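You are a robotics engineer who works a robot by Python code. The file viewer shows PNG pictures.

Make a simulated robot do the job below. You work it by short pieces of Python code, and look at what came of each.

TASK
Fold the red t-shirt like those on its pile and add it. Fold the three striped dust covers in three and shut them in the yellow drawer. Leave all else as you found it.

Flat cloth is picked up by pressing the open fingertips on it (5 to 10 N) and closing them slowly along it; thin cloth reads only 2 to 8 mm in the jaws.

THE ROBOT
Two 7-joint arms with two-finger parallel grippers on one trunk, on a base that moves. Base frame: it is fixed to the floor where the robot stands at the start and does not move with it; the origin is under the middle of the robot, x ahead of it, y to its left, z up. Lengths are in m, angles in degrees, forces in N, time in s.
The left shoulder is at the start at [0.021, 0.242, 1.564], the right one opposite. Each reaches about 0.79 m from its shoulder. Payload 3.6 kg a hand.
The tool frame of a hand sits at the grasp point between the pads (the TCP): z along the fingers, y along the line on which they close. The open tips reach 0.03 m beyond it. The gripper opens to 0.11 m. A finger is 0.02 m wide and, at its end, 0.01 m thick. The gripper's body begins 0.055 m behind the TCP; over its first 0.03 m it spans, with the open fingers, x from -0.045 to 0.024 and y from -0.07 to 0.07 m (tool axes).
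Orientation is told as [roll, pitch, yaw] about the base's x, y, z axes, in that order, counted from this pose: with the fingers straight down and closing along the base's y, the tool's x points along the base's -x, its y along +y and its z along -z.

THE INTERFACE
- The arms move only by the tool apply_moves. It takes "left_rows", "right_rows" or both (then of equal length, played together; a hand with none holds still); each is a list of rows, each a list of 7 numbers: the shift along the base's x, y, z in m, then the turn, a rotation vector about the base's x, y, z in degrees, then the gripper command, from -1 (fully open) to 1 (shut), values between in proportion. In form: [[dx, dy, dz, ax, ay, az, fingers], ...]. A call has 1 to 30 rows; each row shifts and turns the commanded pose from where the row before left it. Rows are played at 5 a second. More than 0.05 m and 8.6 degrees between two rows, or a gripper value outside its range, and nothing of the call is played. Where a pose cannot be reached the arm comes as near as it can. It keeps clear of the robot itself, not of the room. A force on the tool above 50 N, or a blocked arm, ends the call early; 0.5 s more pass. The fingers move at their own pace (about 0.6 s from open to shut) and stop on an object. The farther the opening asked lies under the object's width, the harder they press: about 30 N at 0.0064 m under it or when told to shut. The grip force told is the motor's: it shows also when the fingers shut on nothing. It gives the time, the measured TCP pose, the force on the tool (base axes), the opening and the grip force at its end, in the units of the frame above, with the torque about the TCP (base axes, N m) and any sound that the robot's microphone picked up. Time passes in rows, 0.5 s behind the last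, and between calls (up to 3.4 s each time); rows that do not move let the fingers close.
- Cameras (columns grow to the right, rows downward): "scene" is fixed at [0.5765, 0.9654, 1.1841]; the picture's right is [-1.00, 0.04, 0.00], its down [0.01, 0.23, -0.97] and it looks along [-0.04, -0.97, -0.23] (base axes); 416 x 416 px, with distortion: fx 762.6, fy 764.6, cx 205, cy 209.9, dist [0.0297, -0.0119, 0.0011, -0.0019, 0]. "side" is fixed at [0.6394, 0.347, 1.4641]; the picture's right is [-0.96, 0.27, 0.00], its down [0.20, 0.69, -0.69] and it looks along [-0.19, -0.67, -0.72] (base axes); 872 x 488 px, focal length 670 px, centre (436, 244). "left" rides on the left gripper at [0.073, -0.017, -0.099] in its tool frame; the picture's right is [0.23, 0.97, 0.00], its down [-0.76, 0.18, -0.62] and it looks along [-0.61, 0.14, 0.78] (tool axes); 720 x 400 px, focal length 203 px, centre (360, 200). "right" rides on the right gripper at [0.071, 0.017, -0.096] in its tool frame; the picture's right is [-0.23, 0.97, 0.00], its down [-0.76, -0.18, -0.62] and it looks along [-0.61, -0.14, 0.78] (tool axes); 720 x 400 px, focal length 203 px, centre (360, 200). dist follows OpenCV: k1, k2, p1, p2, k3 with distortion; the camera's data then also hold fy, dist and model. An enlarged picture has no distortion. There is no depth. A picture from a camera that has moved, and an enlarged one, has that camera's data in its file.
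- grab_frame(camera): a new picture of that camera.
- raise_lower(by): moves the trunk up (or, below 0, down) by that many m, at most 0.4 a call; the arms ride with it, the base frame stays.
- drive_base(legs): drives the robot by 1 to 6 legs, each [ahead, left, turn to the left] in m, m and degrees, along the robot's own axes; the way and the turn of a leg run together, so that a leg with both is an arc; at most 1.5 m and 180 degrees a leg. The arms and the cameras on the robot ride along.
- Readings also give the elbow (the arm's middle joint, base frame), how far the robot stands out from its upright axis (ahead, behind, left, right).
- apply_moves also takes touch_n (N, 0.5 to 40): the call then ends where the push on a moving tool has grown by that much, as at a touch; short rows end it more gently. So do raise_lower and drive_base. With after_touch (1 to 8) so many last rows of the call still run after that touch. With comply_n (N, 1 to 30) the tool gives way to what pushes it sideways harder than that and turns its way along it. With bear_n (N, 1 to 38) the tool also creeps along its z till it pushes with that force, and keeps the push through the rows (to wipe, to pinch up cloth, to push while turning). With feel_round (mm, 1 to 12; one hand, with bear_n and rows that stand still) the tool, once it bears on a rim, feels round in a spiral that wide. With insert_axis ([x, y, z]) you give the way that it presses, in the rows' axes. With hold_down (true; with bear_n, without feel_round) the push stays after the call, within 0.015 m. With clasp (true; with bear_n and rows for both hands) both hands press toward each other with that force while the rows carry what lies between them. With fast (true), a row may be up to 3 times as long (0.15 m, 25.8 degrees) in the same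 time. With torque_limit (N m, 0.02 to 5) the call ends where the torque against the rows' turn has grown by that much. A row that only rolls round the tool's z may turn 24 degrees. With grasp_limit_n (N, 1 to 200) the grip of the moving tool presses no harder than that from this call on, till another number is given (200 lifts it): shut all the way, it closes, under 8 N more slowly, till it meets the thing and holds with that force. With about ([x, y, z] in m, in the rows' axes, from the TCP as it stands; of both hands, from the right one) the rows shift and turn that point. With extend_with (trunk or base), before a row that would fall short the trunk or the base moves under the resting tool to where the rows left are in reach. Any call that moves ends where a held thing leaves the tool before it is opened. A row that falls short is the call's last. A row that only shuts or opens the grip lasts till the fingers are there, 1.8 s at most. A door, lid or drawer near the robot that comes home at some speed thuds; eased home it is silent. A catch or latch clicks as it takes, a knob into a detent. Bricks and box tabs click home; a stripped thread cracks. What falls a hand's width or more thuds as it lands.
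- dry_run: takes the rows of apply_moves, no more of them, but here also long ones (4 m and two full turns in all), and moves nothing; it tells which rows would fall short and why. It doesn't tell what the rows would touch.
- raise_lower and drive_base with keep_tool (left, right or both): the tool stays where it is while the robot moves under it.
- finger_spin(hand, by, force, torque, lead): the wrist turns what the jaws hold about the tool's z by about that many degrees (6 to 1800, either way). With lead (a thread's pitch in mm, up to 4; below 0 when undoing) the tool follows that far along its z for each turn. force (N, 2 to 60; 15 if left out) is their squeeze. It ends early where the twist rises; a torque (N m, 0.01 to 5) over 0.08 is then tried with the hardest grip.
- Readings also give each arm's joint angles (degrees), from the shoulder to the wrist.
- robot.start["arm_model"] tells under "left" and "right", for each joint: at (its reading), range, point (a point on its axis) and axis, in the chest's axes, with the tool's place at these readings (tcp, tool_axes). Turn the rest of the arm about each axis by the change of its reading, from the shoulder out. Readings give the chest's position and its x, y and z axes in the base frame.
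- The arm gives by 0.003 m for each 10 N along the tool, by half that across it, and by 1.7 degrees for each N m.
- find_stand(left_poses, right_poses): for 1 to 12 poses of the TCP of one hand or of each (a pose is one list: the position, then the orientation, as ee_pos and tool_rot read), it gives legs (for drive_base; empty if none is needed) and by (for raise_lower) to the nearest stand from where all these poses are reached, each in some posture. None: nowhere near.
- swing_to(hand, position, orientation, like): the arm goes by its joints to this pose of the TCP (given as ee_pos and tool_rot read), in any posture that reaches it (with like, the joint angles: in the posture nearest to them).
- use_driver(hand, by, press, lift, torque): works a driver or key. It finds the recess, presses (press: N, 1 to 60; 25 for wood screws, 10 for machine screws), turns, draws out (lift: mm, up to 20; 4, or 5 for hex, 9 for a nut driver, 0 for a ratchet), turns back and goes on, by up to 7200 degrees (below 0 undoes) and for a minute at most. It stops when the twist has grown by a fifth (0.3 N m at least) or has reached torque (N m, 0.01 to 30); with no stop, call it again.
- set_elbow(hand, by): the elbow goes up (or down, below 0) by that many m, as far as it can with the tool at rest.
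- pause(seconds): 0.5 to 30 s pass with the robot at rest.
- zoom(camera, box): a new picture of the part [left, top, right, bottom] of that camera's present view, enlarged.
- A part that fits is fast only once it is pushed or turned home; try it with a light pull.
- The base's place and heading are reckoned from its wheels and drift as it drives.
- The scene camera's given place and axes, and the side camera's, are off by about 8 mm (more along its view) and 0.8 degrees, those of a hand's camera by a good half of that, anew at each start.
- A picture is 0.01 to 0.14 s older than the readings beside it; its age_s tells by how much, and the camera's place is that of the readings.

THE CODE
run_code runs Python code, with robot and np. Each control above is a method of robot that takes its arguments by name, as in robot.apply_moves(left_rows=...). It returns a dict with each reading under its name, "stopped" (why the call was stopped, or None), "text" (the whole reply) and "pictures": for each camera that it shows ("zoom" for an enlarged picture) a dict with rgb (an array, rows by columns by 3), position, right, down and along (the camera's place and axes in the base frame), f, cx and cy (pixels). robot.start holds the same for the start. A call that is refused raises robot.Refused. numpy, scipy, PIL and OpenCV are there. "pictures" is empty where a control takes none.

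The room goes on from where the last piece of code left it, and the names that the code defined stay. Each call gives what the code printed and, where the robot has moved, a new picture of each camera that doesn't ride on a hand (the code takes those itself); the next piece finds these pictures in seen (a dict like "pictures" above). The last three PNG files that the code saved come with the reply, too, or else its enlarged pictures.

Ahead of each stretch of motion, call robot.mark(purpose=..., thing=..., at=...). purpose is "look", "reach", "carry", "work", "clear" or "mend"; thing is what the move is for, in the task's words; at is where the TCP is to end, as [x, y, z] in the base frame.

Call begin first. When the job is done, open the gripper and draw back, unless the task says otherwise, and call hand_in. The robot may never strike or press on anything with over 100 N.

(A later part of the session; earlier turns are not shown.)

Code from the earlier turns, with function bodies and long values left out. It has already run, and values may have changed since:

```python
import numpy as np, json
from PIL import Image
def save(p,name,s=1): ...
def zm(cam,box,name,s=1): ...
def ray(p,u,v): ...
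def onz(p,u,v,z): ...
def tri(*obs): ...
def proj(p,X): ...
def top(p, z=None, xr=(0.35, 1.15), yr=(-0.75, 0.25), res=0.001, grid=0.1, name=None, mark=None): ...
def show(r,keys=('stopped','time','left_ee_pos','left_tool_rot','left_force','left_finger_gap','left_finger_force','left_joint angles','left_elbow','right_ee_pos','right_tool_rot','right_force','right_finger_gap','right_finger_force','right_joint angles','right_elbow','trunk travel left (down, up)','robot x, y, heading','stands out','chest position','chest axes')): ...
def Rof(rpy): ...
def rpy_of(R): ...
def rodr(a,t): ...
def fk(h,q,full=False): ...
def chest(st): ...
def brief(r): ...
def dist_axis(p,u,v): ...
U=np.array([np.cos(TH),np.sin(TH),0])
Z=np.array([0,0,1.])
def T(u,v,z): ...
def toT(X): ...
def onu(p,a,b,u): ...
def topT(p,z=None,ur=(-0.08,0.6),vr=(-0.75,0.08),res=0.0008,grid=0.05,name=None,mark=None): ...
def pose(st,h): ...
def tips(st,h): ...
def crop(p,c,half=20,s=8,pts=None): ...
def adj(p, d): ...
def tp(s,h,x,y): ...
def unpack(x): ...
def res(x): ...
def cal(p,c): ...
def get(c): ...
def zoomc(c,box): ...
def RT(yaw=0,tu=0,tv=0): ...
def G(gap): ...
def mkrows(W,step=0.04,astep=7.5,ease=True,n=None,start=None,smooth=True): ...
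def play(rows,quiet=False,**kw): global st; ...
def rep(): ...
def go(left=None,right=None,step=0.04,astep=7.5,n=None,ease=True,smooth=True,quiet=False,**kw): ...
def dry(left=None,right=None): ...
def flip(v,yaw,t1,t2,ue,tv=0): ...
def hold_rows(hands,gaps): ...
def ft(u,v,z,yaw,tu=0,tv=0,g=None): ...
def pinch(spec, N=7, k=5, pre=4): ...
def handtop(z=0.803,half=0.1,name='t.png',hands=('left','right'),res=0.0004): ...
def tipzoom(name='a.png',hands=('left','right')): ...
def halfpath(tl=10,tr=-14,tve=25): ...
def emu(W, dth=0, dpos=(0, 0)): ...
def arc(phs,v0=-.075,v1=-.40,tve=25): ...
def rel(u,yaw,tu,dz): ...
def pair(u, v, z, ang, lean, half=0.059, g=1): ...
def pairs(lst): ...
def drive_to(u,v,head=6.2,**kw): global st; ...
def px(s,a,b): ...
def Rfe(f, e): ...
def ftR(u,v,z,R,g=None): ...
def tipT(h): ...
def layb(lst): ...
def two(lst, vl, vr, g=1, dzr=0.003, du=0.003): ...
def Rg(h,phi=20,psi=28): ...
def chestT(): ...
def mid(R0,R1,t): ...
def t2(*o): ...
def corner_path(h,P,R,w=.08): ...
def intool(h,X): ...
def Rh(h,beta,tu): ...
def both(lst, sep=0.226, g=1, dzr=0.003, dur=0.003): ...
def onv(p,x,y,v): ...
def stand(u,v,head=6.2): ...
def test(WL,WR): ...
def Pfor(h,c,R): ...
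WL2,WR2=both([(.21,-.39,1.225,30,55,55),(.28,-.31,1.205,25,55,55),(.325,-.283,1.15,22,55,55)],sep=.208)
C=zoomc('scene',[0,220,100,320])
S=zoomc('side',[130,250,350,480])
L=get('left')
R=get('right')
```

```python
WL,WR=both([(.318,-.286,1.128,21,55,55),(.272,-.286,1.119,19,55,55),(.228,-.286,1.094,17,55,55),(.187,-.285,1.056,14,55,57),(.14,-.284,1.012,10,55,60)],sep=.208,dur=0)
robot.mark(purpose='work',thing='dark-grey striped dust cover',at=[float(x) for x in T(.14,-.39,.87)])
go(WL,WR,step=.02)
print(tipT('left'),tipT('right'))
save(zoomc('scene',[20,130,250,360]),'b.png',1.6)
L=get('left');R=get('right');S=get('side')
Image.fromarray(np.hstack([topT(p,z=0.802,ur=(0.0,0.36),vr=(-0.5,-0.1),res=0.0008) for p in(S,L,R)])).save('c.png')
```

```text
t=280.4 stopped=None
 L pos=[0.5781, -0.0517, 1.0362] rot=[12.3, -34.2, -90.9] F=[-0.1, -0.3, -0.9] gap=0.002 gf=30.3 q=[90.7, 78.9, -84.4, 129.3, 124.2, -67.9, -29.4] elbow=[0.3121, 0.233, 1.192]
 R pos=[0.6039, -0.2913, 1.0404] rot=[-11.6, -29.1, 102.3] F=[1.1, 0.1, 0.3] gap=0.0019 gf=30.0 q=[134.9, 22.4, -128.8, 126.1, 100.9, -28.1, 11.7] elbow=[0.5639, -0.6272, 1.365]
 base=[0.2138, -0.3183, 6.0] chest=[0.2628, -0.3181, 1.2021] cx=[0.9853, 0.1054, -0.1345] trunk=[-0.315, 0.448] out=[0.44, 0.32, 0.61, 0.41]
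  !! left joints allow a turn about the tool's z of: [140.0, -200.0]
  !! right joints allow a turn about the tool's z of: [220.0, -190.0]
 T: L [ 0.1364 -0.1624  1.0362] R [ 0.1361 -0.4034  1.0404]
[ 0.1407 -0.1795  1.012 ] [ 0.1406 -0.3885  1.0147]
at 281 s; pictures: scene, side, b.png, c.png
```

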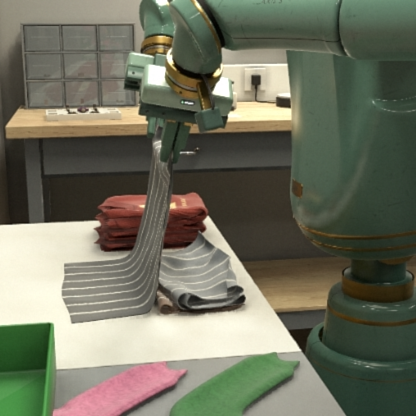

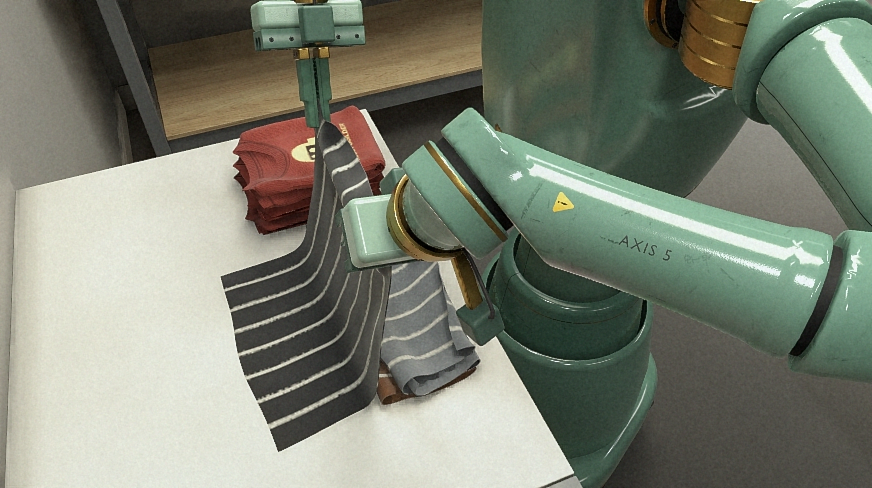

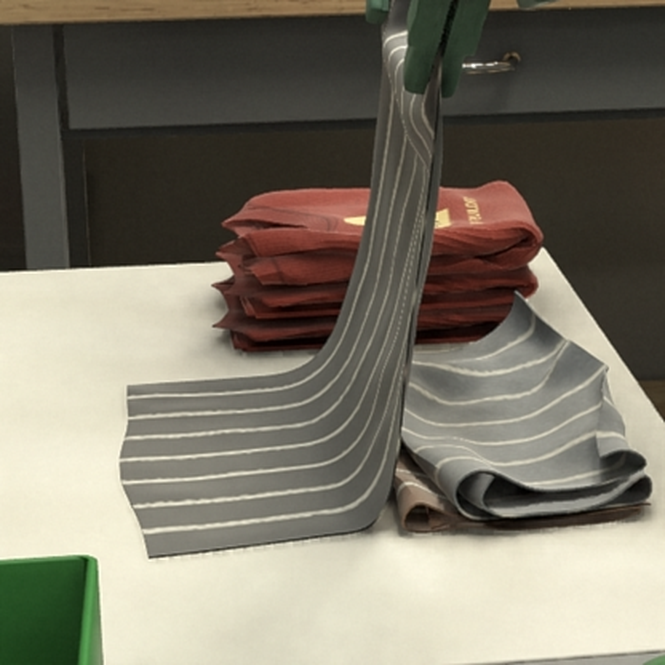

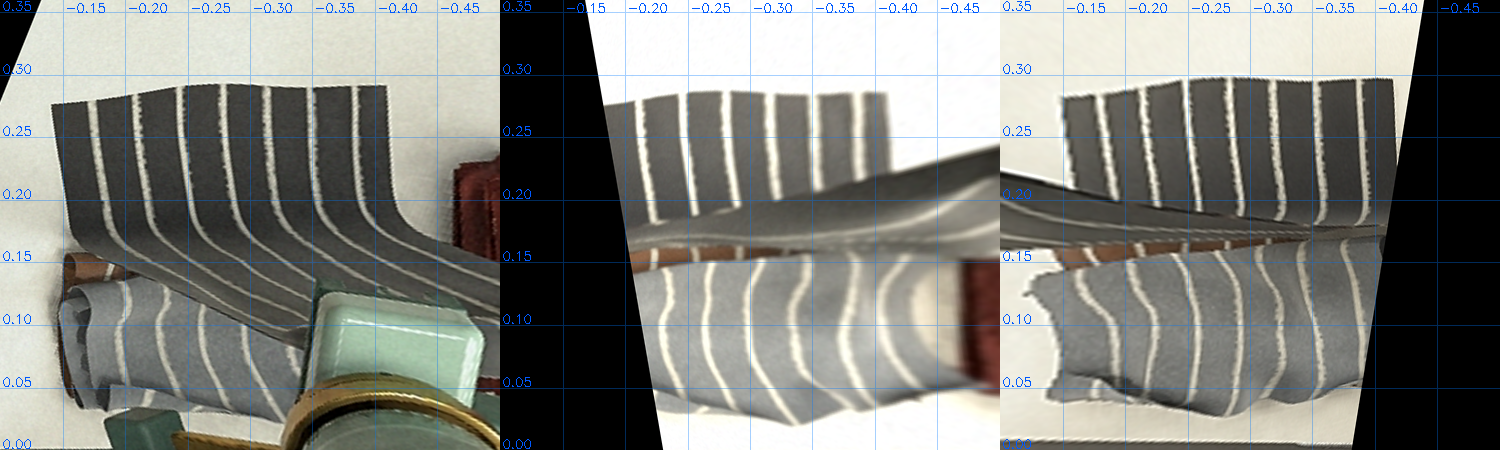

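```python
WL,WR=both([(.095,-.284,.978,5,55,64),(.046,-.284,.92,-4,55,68),(.061,-.284,.897,-13,55,70),(.092,-.284,.87,-22,55,70),(.119,-.284,.845,-30,55,70)],sep=.208,dur=.013)
if 'every row' in dry(WL,WR):
    go(WL,WR,step=.018)
    print(tipT('left'),tipT('right'))
    save(zoomc('scene',[40,170,260,340]),'b.png',1.6)
    L=get('left');R=get('right');S=get('side')
    Image.fromarray(np.hstack([topT(p,z=0.83,ur=(0.0,0.36),vr=(-0.5,-0.1),res=0.0008) for p in(S,L,R)])).save('c.png')
```

```text
every row is in reach
t=284.8 stopped=None
 L pos=[0.5726, -0.0529, 0.8666] rot=[-35.1, -29.8, -64.5] F=[0.8, -1.1, -0.6] gap=0.002 gf=30.1 q=[77.7, 57.3, -98.9, 94.4, 148.2, -81.7, -35.7] elbow=[0.4091, 0.189, 1.1281]
 R pos=[0.6129, -0.2847, 0.8728] rot=[31.7, -17.4, 85.7] F=[0.4, 1.6, 1.1] gap=0.0019 gf=30.4 q=[91.7, 16.1, -113.8, 83.8, 146.4, -70.6, -14.8] elbow=[0.6171, -0.5841, 1.1549]
 base=[0.2138, -0.3183, 6.0] chest=[0.263, -0.3178, 1.2008] cx=[0.9852, 0.1054, -0.1353] trunk=[-0.315, 0.448] out=[0.55, 0.32, 0.56, 0.38]
  !! left joints allow a turn about the tool's z of: [190.0, -220.0]
  !! right joints allow a turn about the tool's z of: [200.0, -210.0]
 T: L [ 0.1308 -0.163   0.8666] R [ 0.1458 -0.3978  0.8728]
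[ 0.1185 -0.1802  0.8453] [ 0.1317 -0.3874  0.8484]
at 285 s; pictures: scene, side, b.png, c.png
```

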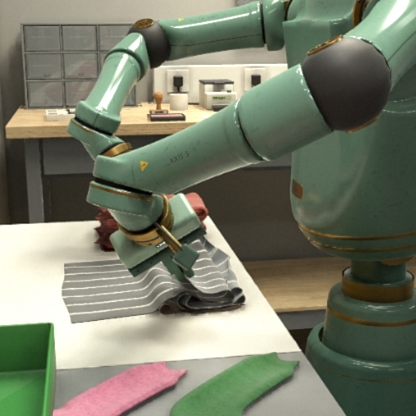

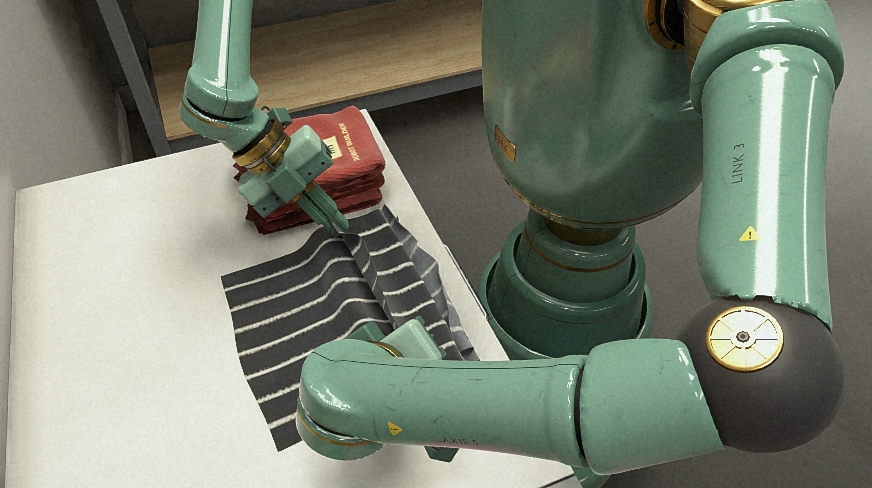

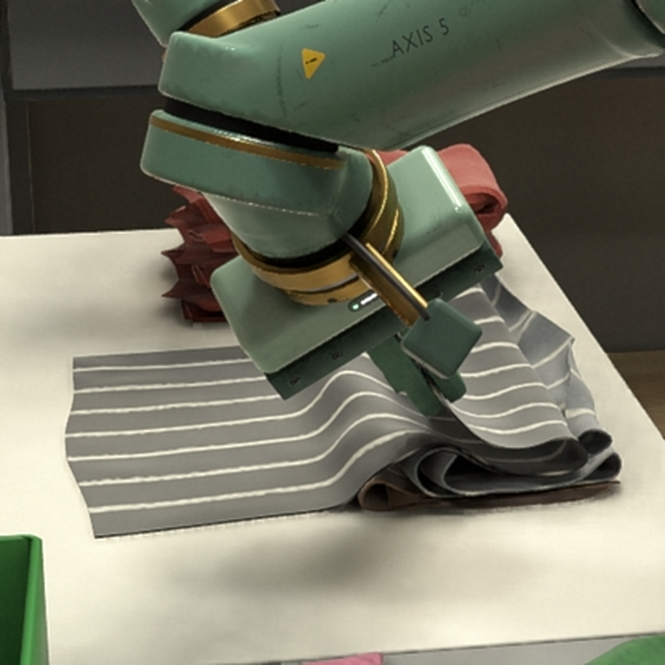

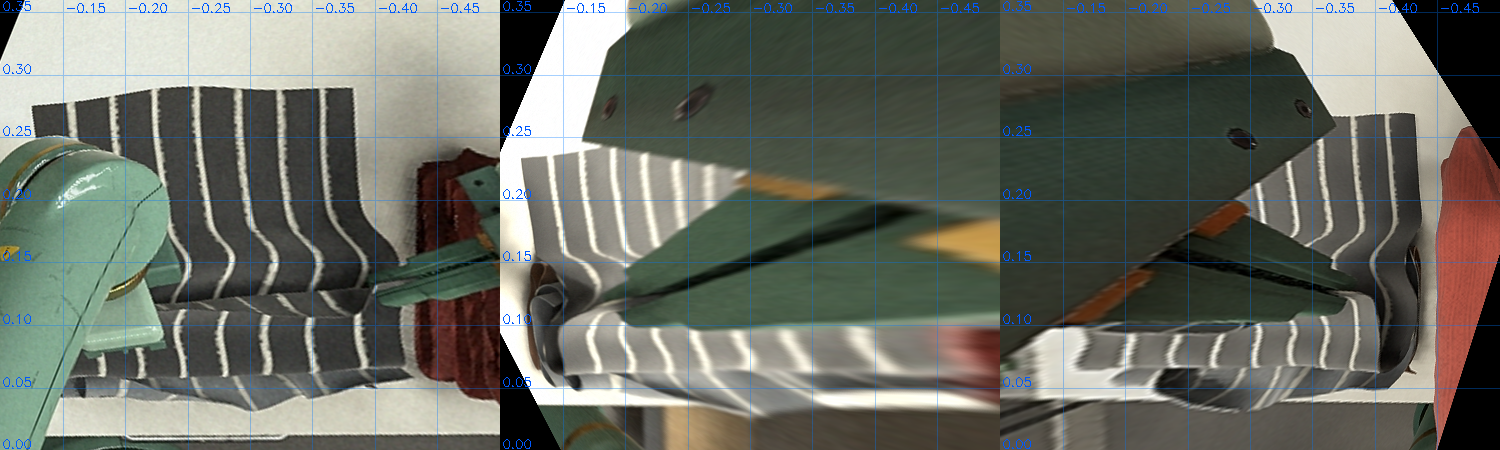

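```python
WL,WR=both([(.126,-.284,.846,-22,58,72,G(.014)),(.141,-.284,.848,-12,62,75,G(.026)),(.162,-.284,.849,-3,68,80,G(.028))],sep=.208,dur=.011)
WL2=[ftR(.19,-.177,.876,Rh('left',80,0),G(.028)),ft(.255,-.166,.86,-90+6,0,0,G(.028))];WR2=[ftR(.2,-.386,.879,Rh('right',86,0),G(.028)),ft(.268,-.388,.863,90+1,0,0,G(.028))]
robot.mark(purpose='clear',thing='dark-grey striped dust cover',at=[float(x) for x in WR[-1][0]])
go(WL,WR,step=.009,quiet=True)
robot.mark(purpose='reach',thing='far corners of the dark-grey striped dust cover',at=[float(x) for x in T(.28,-.388,.835)])
go(WL2,WR2,step=.035)
save(zoomc('scene',[40,190,260,340]),'b.png',1.6)
L=get('left');R=get('right');S=get('side')
Image.fromarray(np.hstack([topT(p,z=0.803,ur=(0.0,0.34),vr=(-0.48,-0.1),res=0.0006) for p in(L,R)])).save('c.png')
```

```text
t=288.7 stopped=None
 L pos=[0.696, -0.0421, 0.8899] rot=[0.1, 0.2, -77.9] F=[0.5, 0.2, 0.3] gap=0.0289 gf=0.0 q=[92.4, 41.5, -104.3, 92.8, 109.8, -86.2, -6.2] elbow=[0.4849, 0.135, 1.1698]
 R pos=[0.7322, -0.2615, 0.8928] rot=[0.2, 0.2, 97.2] F=[-0.2, 0.2, -0.1] gap=0.0268 gf=0.0 q=[102.0, -0.8, -121.8, 68.0, 128.1, -74.1, -7.1] elbow=[0.615, -0.4941, 1.2082]
 base=[0.2138, -0.3183, 6.0] chest=[0.2627, -0.3179, 1.2026] cx=[0.9853, 0.1054, -0.1342] trunk=[-0.315, 0.448] out=[0.58, 0.32, 0.5, 0.31]
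  !! left joints allow a turn about the tool's z of: [170.0, -190.0]
  !! right joints allow a turn about the tool's z of: [190.0, -170.0]
 T: L [ 0.2546 -0.1656  0.8899] R [ 0.2669 -0.3876  0.8928]
at 289 s; pictures: scene, side, b.png, c.png
```

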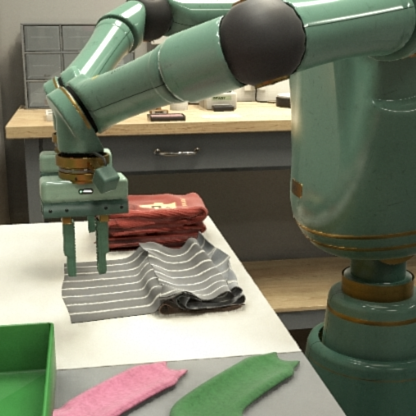

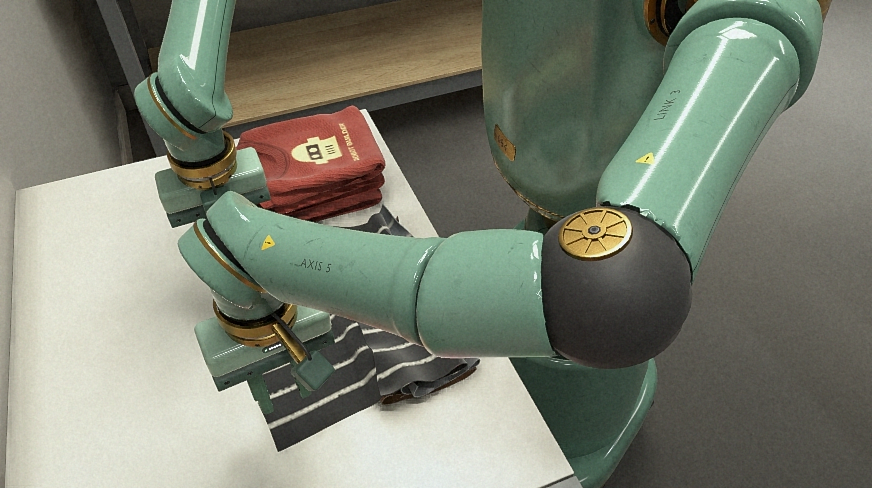

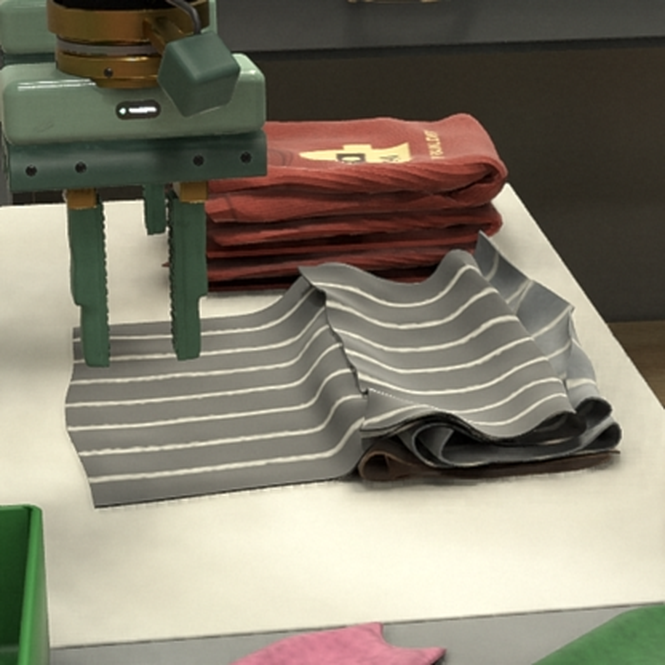

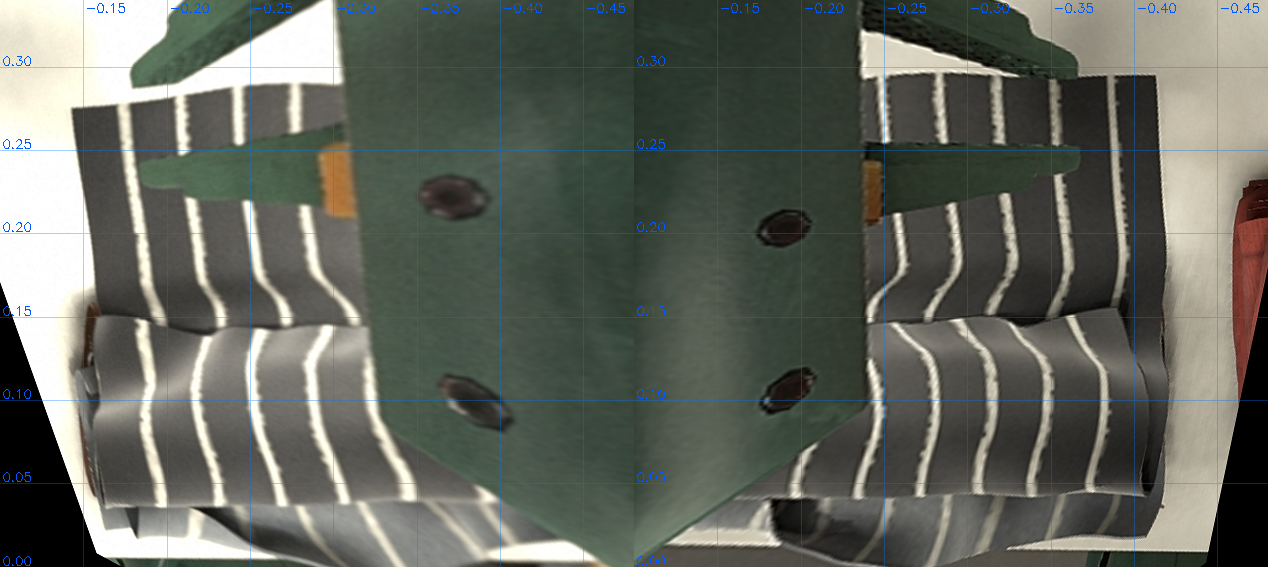

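```python
ok=go([ft(.266,-.168,.825,-84,0,0,G(.028)),ft(.267,-.168,.804,-84,0,0,G(.028))],[ft(.283,-.389,.829,91,0,0,G(.028)),ft(.284,-.389,.808,91,0,0,G(.028))],step=.025,quiet=True)
handtop(half=.07)
if ok:
    pinch({'left':(.028,-rodr(Z,np.radians(6))@U*.012),'right':(.028,-rodr(Z,np.radians(1))@U*.012)},N=6)
    tipzoom('a.png')
    for tl in(36,30):
        WL=[ft(u,v,z,y,tu,0,1) for u,v,z,y,tu in[(.252,-.17,.825,-84,0),(.232,-.171,.868,-85,6),(.192,-.173,.897,-87,14),(.15,-.175,.897,-89,22),(.113,-.176,.873,-90,tl-6),(.086,-.176,.842,-90,tl)]]
        WR=[ft(u,v,z,y,tu,0,1) for u,v,z,y,tu in[(.268,-.389,.83,91,0),(.246,-.39,.88,91,6),(.202,-.392,.915,91,14),(.155,-.394,.914,90,22),(.116,-.395,.886,90,tl-6),(.088,-.395,.851,90,tl)]]
        dry(WL,WR)
```

```text
t=292.4 stopped=None
 L pos=[0.6978, -0.0459, 0.8294] rot=[0.3, -0.2, -77.9] F=[1.6, -0.4, 5.3] gap=0.0019 gf=16.9 q=[84.6, 38.4, -103.9, 86.5, 102.9, -79.6, -10.0] elbow=[0.49, 0.1221, 1.1341]
 R pos=[0.7386, -0.2622, 0.8346] rot=[-0.5, -0.2, 97.4] F=[1.7, 0.6, 6.0] gap=0.0 gf=5.6 q=[94.1, -3.2, -123.8, 59.9, 123.8, -69.3, -12.0] elbow=[0.6099, -0.4821, 1.165]
 base=[0.2138, -0.3183, 6.0] chest=[0.2622, -0.3182, 1.2026] cx=[0.9854, 0.1054, -0.1336] trunk=[-0.315, 0.448] out=[0.58, 0.32, 0.49, 0.3]
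  !! left joints allow a turn about the tool's z of: [160.0, -190.0]
  !! right joints allow a turn about the tool's z of: [190.0, -170.0]
 T: L [ 0.256  -0.1695  0.8294] R [ 0.2732 -0.389   0.8346]
left hand would fall short: row 5, 6 (row 5: joint 4 at its end (1 is at the shoulder); short by 0.012 m and 2.0 degrees; the last pose is in reach with the trunk moved by 0.05 m; with extend_with the robot looks for a place from which the rows are in reach)
right hand would fall short: row 6 (row 6: the arm would meet the robot's body; short by 0.036 m and 4.0 degrees; the last pose is in reach with the trunk moved by 0.05 m; with extend_with the robot looks for a place from which the rows are in reach)
left hand would fall short: row 6 (row 6: joint 4 at its end (1 is at the shoulder); short by 0.033 m and 5.0 degrees; the last pose is in reach with the trunk moved by 0.05 m; with extend_with the robot looks for a place from which the rows are in reach)
right hand would fall short: row 6 (row 6: the arm would meet the robot's body; short by 0.015 m and 2.0 degrees; the last pose is in reach with the trunk moved by 0.05 m; with extend_with the robot looks for a place from which the rows are in reach)
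at 292 s; pictures: scene, side, t.png, a.png
```

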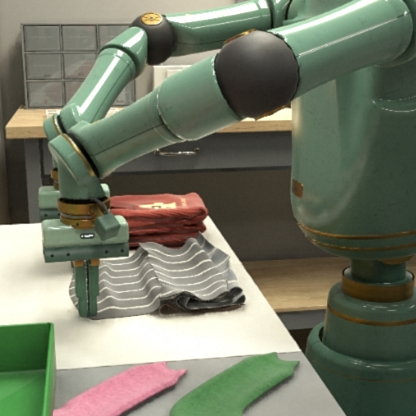

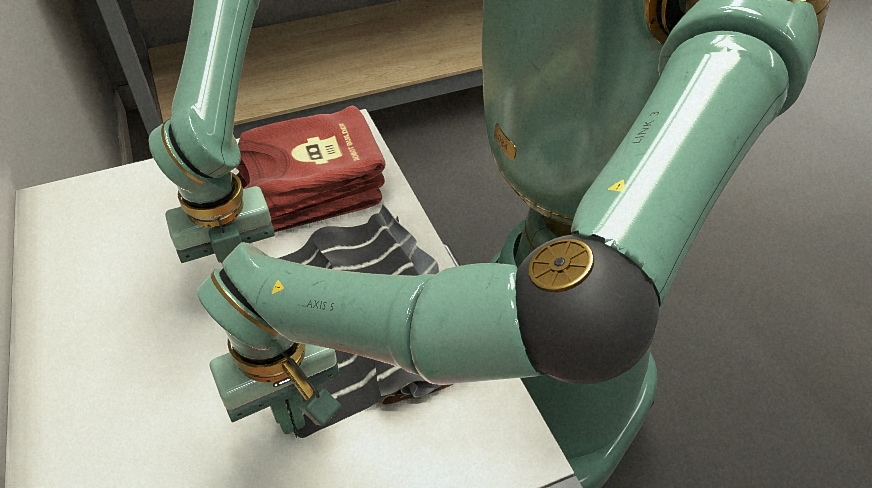

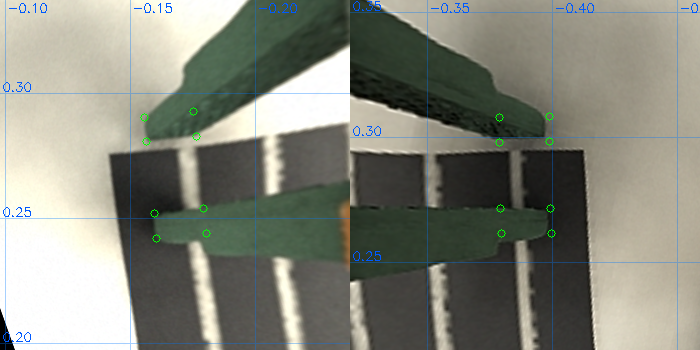

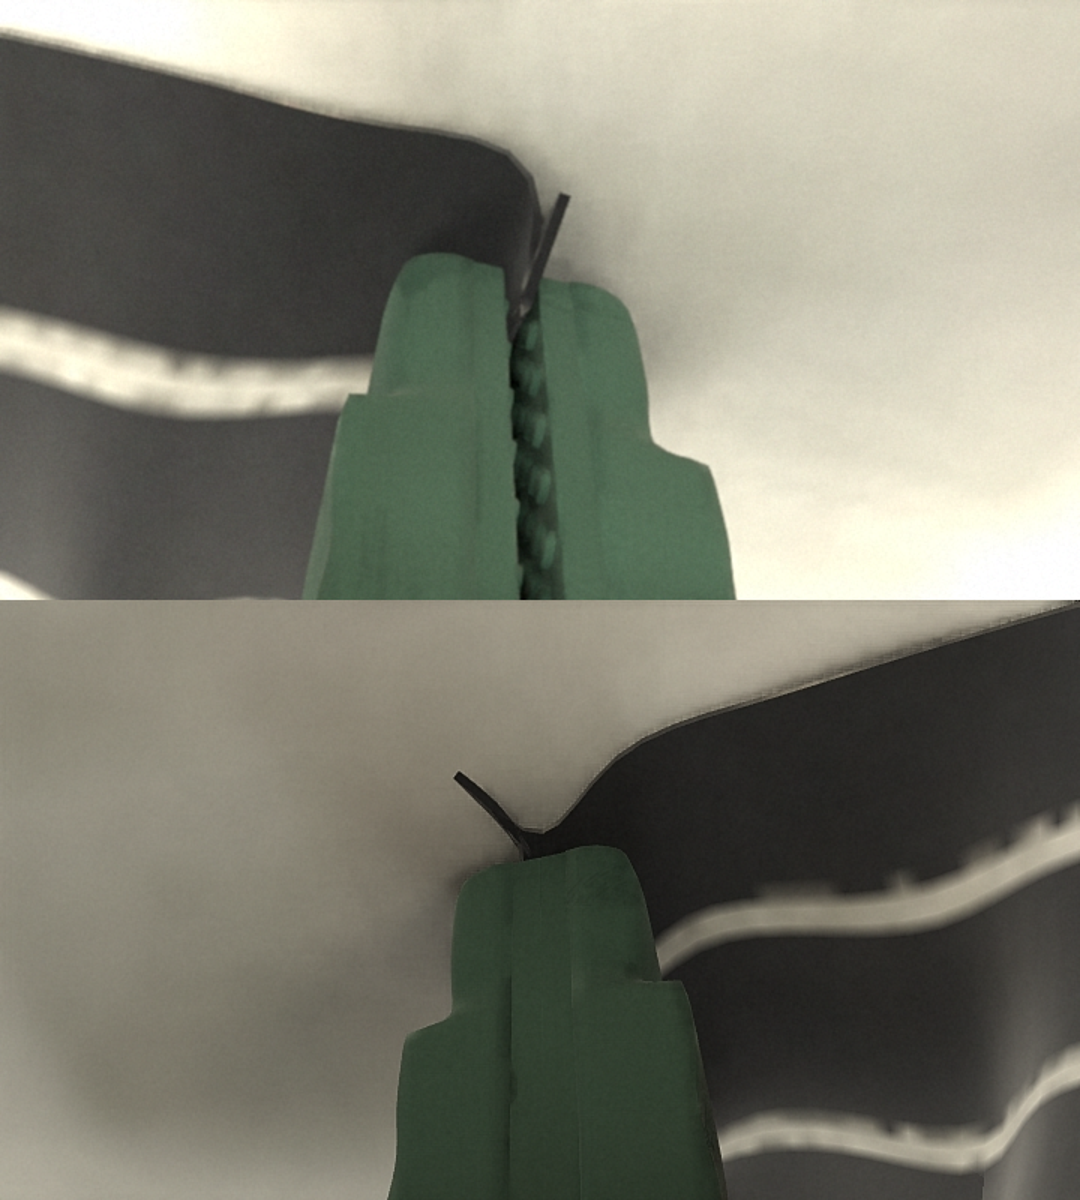

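```python
robot.mark(purpose='work',thing='dark-grey striped dust cover',at=[float(x) for x in T(.08,-.395,.875)])
go([ft(.253,-.1695,.82,-84,0,0,1)],[ft(.27,-.389,.825,91,0,0,1)],step=.01)
tipzoom('a.png');save(zoomc('scene',[40,220,200,340]),'b.png',1.6)
```

```text
t=293.8 stopped=None
 L pos=[0.6941, -0.0455, 0.8471] rot=[-0.3, -0.1, -77.8] F=[0.1, -0.1, -0.1] gap=0.0017 gf=29.5 q=[86.7, 39.7, -103.8, 89.3, 105.0, -82.1, -8.3] elbow=[0.488, 0.1281, 1.1439]
 R pos=[0.7347, -0.2634, 0.8522] rot=[0.2, -0.2, 97.0] F=[0.2, 0.1, 0.1] gap=0.0 gf=5.0 q=[96.6, -1.9, -123.0, 63.5, 125.0, -70.8, -9.8] elbow=[0.6132, -0.489, 1.1779]
 base=[0.2138, -0.3183, 6.0] chest=[0.2627, -0.3178, 1.2024] cx=[0.9853, 0.1054, -0.1343] trunk=[-0.315, 0.448] out=[0.58, 0.32, 0.49, 0.3]
  !! left joints allow a turn about the tool's z of: [160.0, -190.0]
  !! right joints allow a turn about the tool's z of: [190.0, -170.0]
 T: L [ 0.2524 -0.1687  0.8471] R [ 0.2692 -0.3898  0.8522]
at 294 s; pictures: scene, side, a.png, b.png
```

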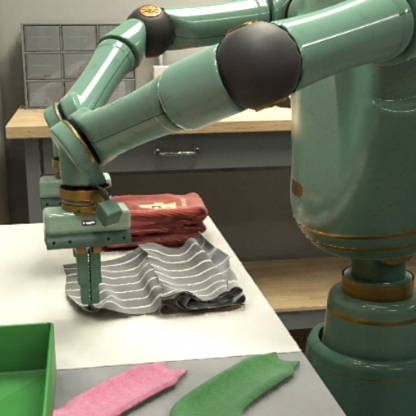

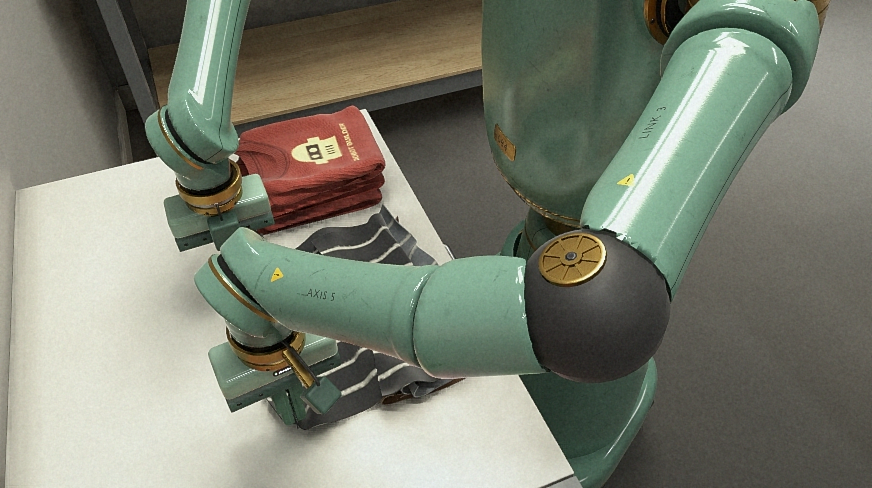

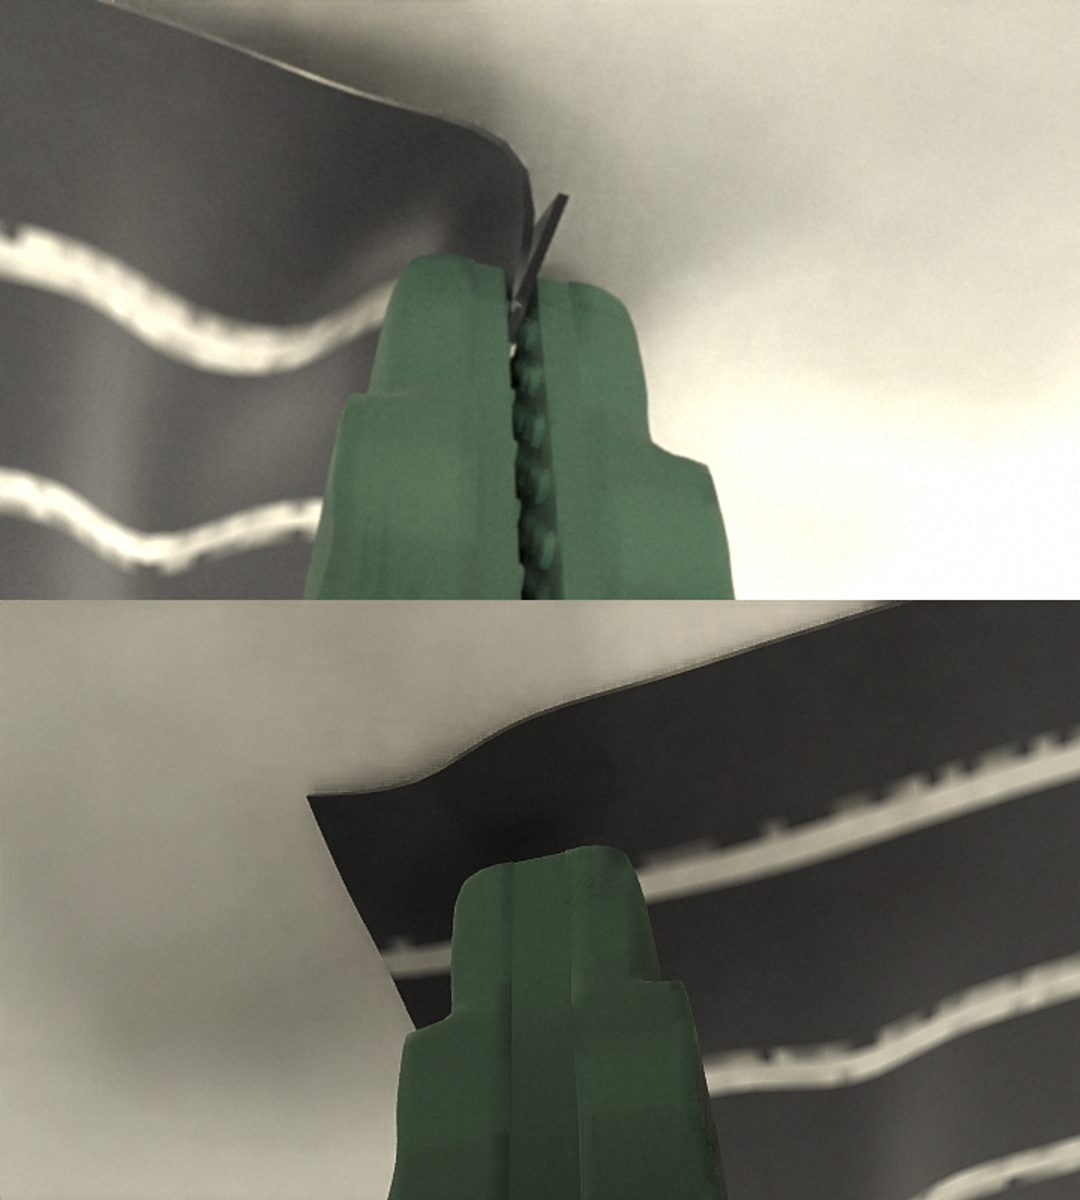

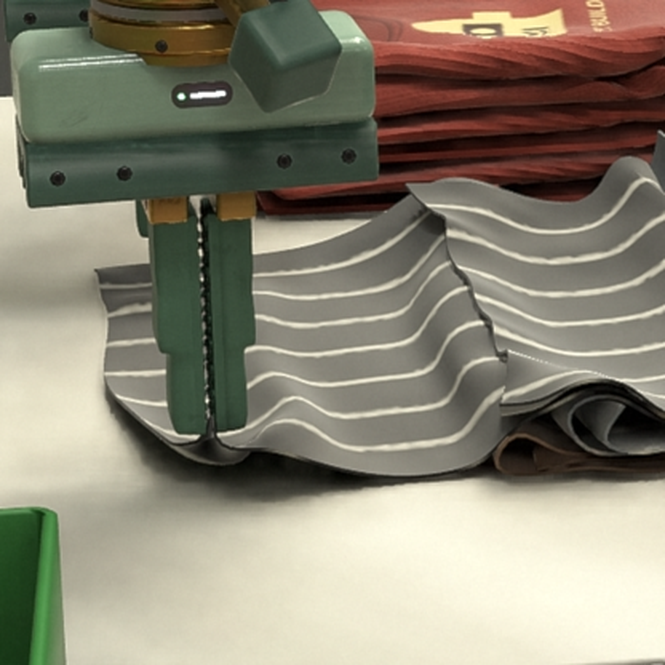

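```python
Rz=zoomc('right',[250,90,450,230])
R=get('right');topT(R,z=0.802,ur=(0.2,0.34),vr=(-0.45,-0.3),res=0.0003,name='b.png',grid=0.01)
c=toT(onz(tipR:=zoomc('right',[300,130,420,220]),308/1.5,196/1.5,0.802));e=toT(onz(tipR,386/1.5,362/1.5,0.802));print('corner',c,'stripe end',e)
robot.mark(purpose='mend',thing='far right corner of the dark-grey striped dust cover',at=[float(x) for x in T(e[0]+.004-.018,-.389,.835)])
u0=e[0]+.004-.018
ok=go(right=[ft(u0,-.389,.82,91,0,0,G(.036)),ft(u0,-.389,.808,91,0,0,G(.036))],n=4,quiet=True)
handtop(half=.07,hands=('right',))
if ok:
    pinch({'right':(.036,-U*.015)},N=6.5)
    tipzoom('a.png')
```

```text
corner [ 0.297  -0.4039  0.802 ] stripe end [ 0.2944 -0.3781  0.802 ]
t=297.7 stopped=None
 L pos=[0.694, -0.0454, 0.8467] rot=[-0.3, -0.1, -77.8] F=[0.1, 0.0, 0.0] gap=0.0017 gf=30.2 q=[86.6, 39.7, -103.8, 89.2, 105.0, -82.0, -8.3] elbow=[0.4882, 0.1271, 1.1439]
 R pos=[0.7314, -0.2623, 0.8338] rot=[0.2, 0.4, 97.2] F=[1.7, 0.5, 5.5] gap=0.0024 gf=29.7 q=[94.0, -2.9, -123.0, 61.5, 122.9, -70.6, -9.8] elbow=[0.61, -0.4839, 1.164]
 base=[0.2138, -0.3183, 6.0] chest=[0.2626, -0.3178, 1.2024] cx=[0.9853, 0.1055, -0.1341] trunk=[-0.315, 0.448] out=[0.58, 0.32, 0.49, 0.3]
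  !! right joints allow a turn about the tool's z of: [190.0, -170.0]
 T: L [ 0.2523 -0.1686  0.8467] R [ 0.266  -0.3883  0.8338]
at 298 s; pictures: scene, side, b.png, t.png, a.png
```

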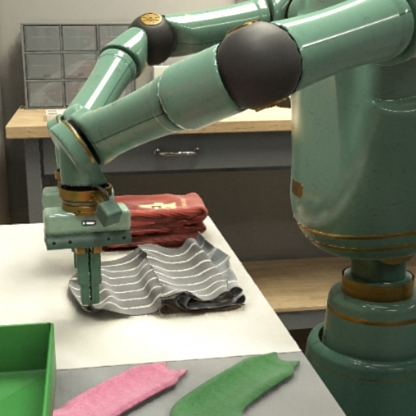

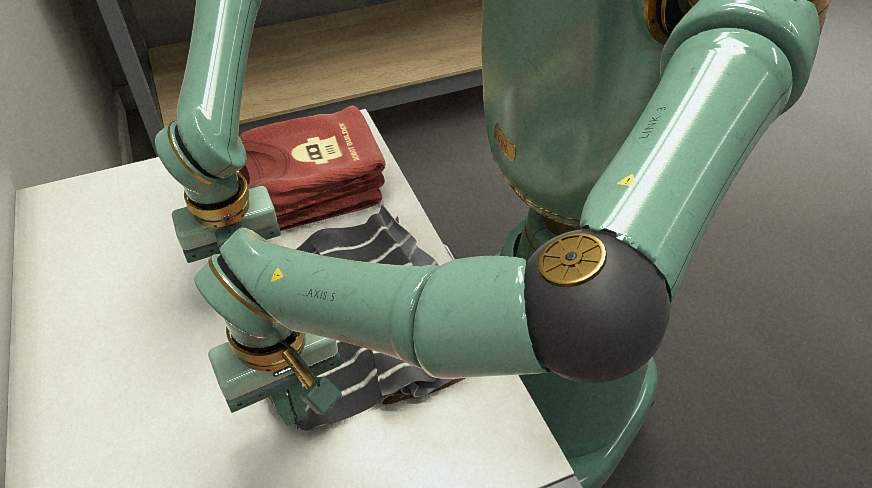

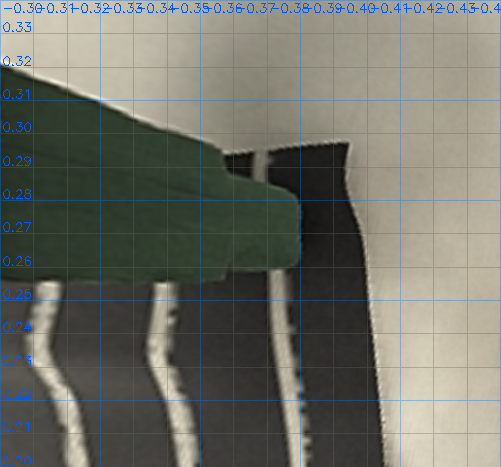

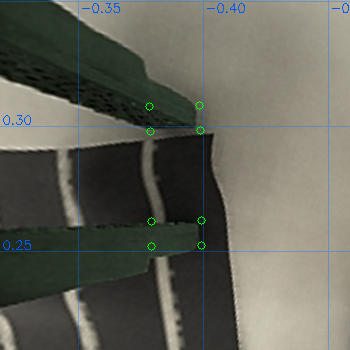

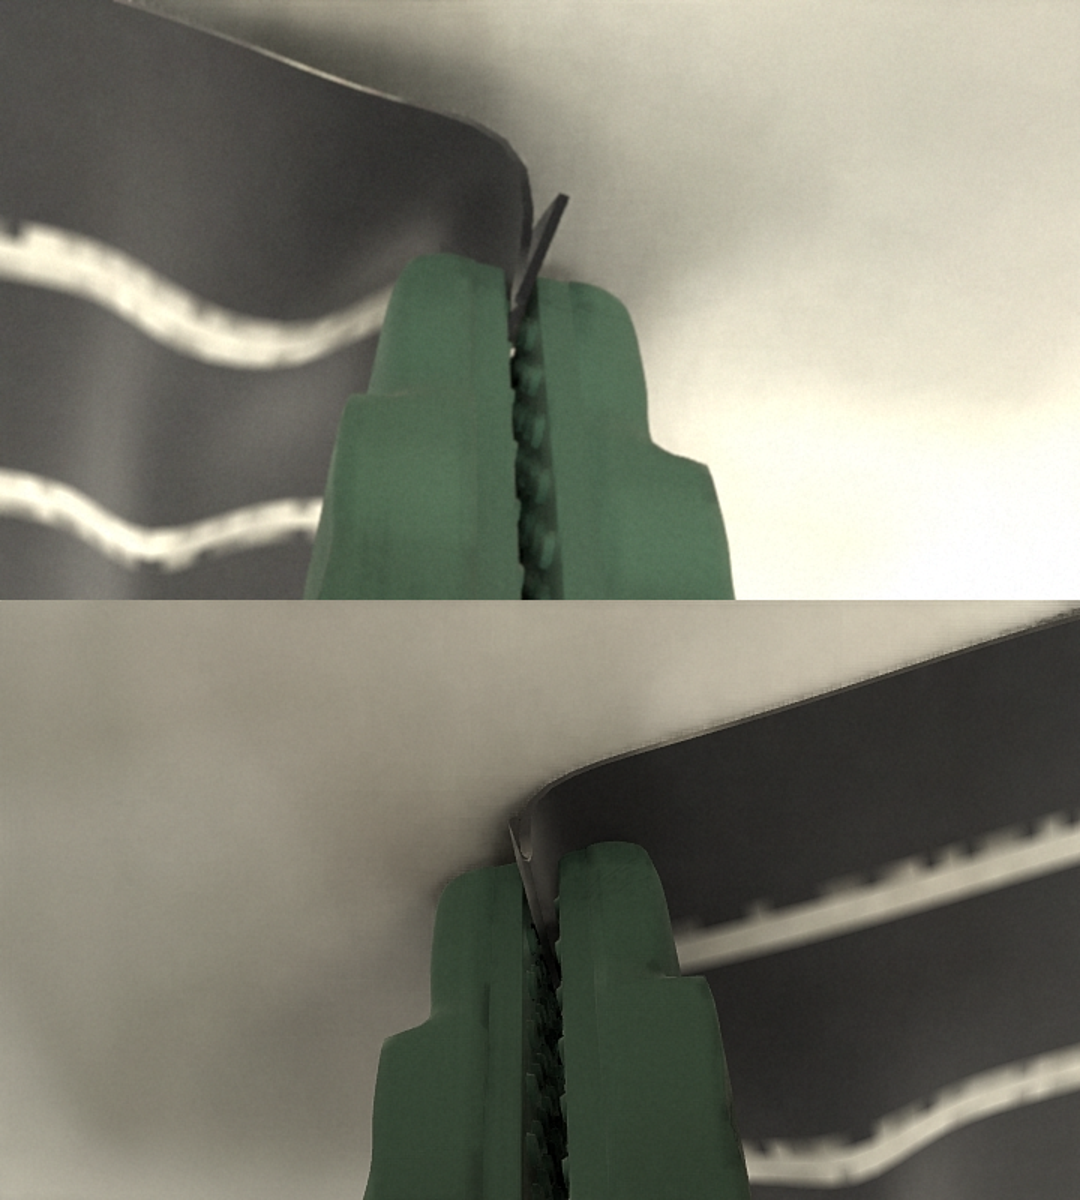

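```python
dth,dp=stand(-.34,-.3883,6.0)
W1L=[ft(.249,-.169,.84,-85,3,0,1),ft(.232,-.171,.88,-87,12,0,1)];W1R=[ft(.263,-.3885,.845,91,3,0,1),ft(.244,-.392,.894,90,12,0,1)]
W2L=[ft(.115,-.174,.865,-89,26,0,1),ft(.09,-.175,.842,-90,36,0,1)];W2R=[ft(.121,-.396,.876,90,26,0,1),ft(.094,-.398,.852,90,36,0,1)]
R3L,R3R=two([(.06,.84,25),(.05,.835,10)],-.175,-.398)
if 'every row' in test([ft(.147,-.171,.88,-87,12,0,1)]+W2L+R3L,[ft(.159,-.392,.894,90,12,0,1)]+W2R+R3R):
    robot.mark(purpose='work',thing='dark-grey striped dust cover',at=[float(x) for x in W2R[-1][0]])
    if go(W1L,W1R,step=.02,quiet=True):
        drive_to(-.34,-.3883,6.0)
        print(tipT('left'),tipT('right'))
        save(zoomc('scene',[80,170,260,330]),'a.png',1.4)
        go(W2L,W2R,step=.016,astep=6)
        L=get('left');R=get('right');C=zoomc('scene',[80,200,260,330]);S=zoomc('side',[280,180,520,430])
        save(C,'b.png',1.6);save(S,'c.png',1.2)
```

```text
every row is in reach
t=304.7 stopped=None
 L pos=[0.5818, -0.0603, 0.91] rot=[12.0, -0.4, -80.7] F=[0.0, 0.3, -0.1] gap=0.0017 gf=29.4 q=[93.1, 48.9, -103.7, 111.5, 93.1, -83.6, 4.9] elbow=[0.3711, 0.1539, 1.1742]
 R pos=[0.6173, -0.2786, 0.9208] rot=[-11.9, 0.0, 96.5] F=[0.4, -0.2, -0.5] gap=0.0024 gf=30.0 q=[112.6, 2.2, -126.3, 90.7, 110.3, -62.9, 13.1] elbow=[0.5261, -0.522, 1.263]
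 base=[0.13, -0.3327, 6.0] chest=[0.1769, -0.3274, 1.2015] cx=[0.9852, 0.106, -0.1343] trunk=[-0.315, 0.448] out=[0.53, 0.31, 0.53, 0.31]
 T: L [ 0.1391 -0.1713  0.91  ] R [ 0.1508 -0.3922  0.9208]
 base T [-0.3395 -0.3933  0.    ]
[ 0.1453 -0.1712  0.8807] [ 0.157  -0.3922  0.8914]
t=306.9 stopped=None
 L pos=[0.5165, -0.0716, 0.8667] rot=[35.9, -0.1, -83.9] F=[-0.1, 0.7, -0.5] gap=0.0017 gf=30.5 q=[77.7, 55.8, -109.8, 132.6, 43.0, -86.2, 31.0] elbow=[0.326, 0.176, 1.123]
 R pos=[0.5444, -0.2922, 0.8762] rot=[-36.0, -0.2, 96.2] F=[1.0, -0.8, -1.4] gap=0.0024 gf=29.9 q=[105.4, -2.1, -131.1, 114.1, 69.6, -84.3, 69.3] elbow=[0.5278, -0.499, 1.2229]
 base=[0.1301, -0.3326, 6.0] chest=[0.1773, -0.3275, 1.2025] cx=[0.9853, 0.1061, -0.1342] trunk=[-0.315, 0.448] out=[0.44, 0.31, 0.55, 0.3]
  !! left joints allow a turn about the tool's z of: [220.0, -230.0]
  !! right joints allow a turn about the tool's z of: [180.0, -250.0]
 T: L [ 0.073  -0.1755  0.8667] R [ 0.0769 -0.3978  0.8762]
at 307 s; pictures: scene, side, a.png, b.png, c.png
```

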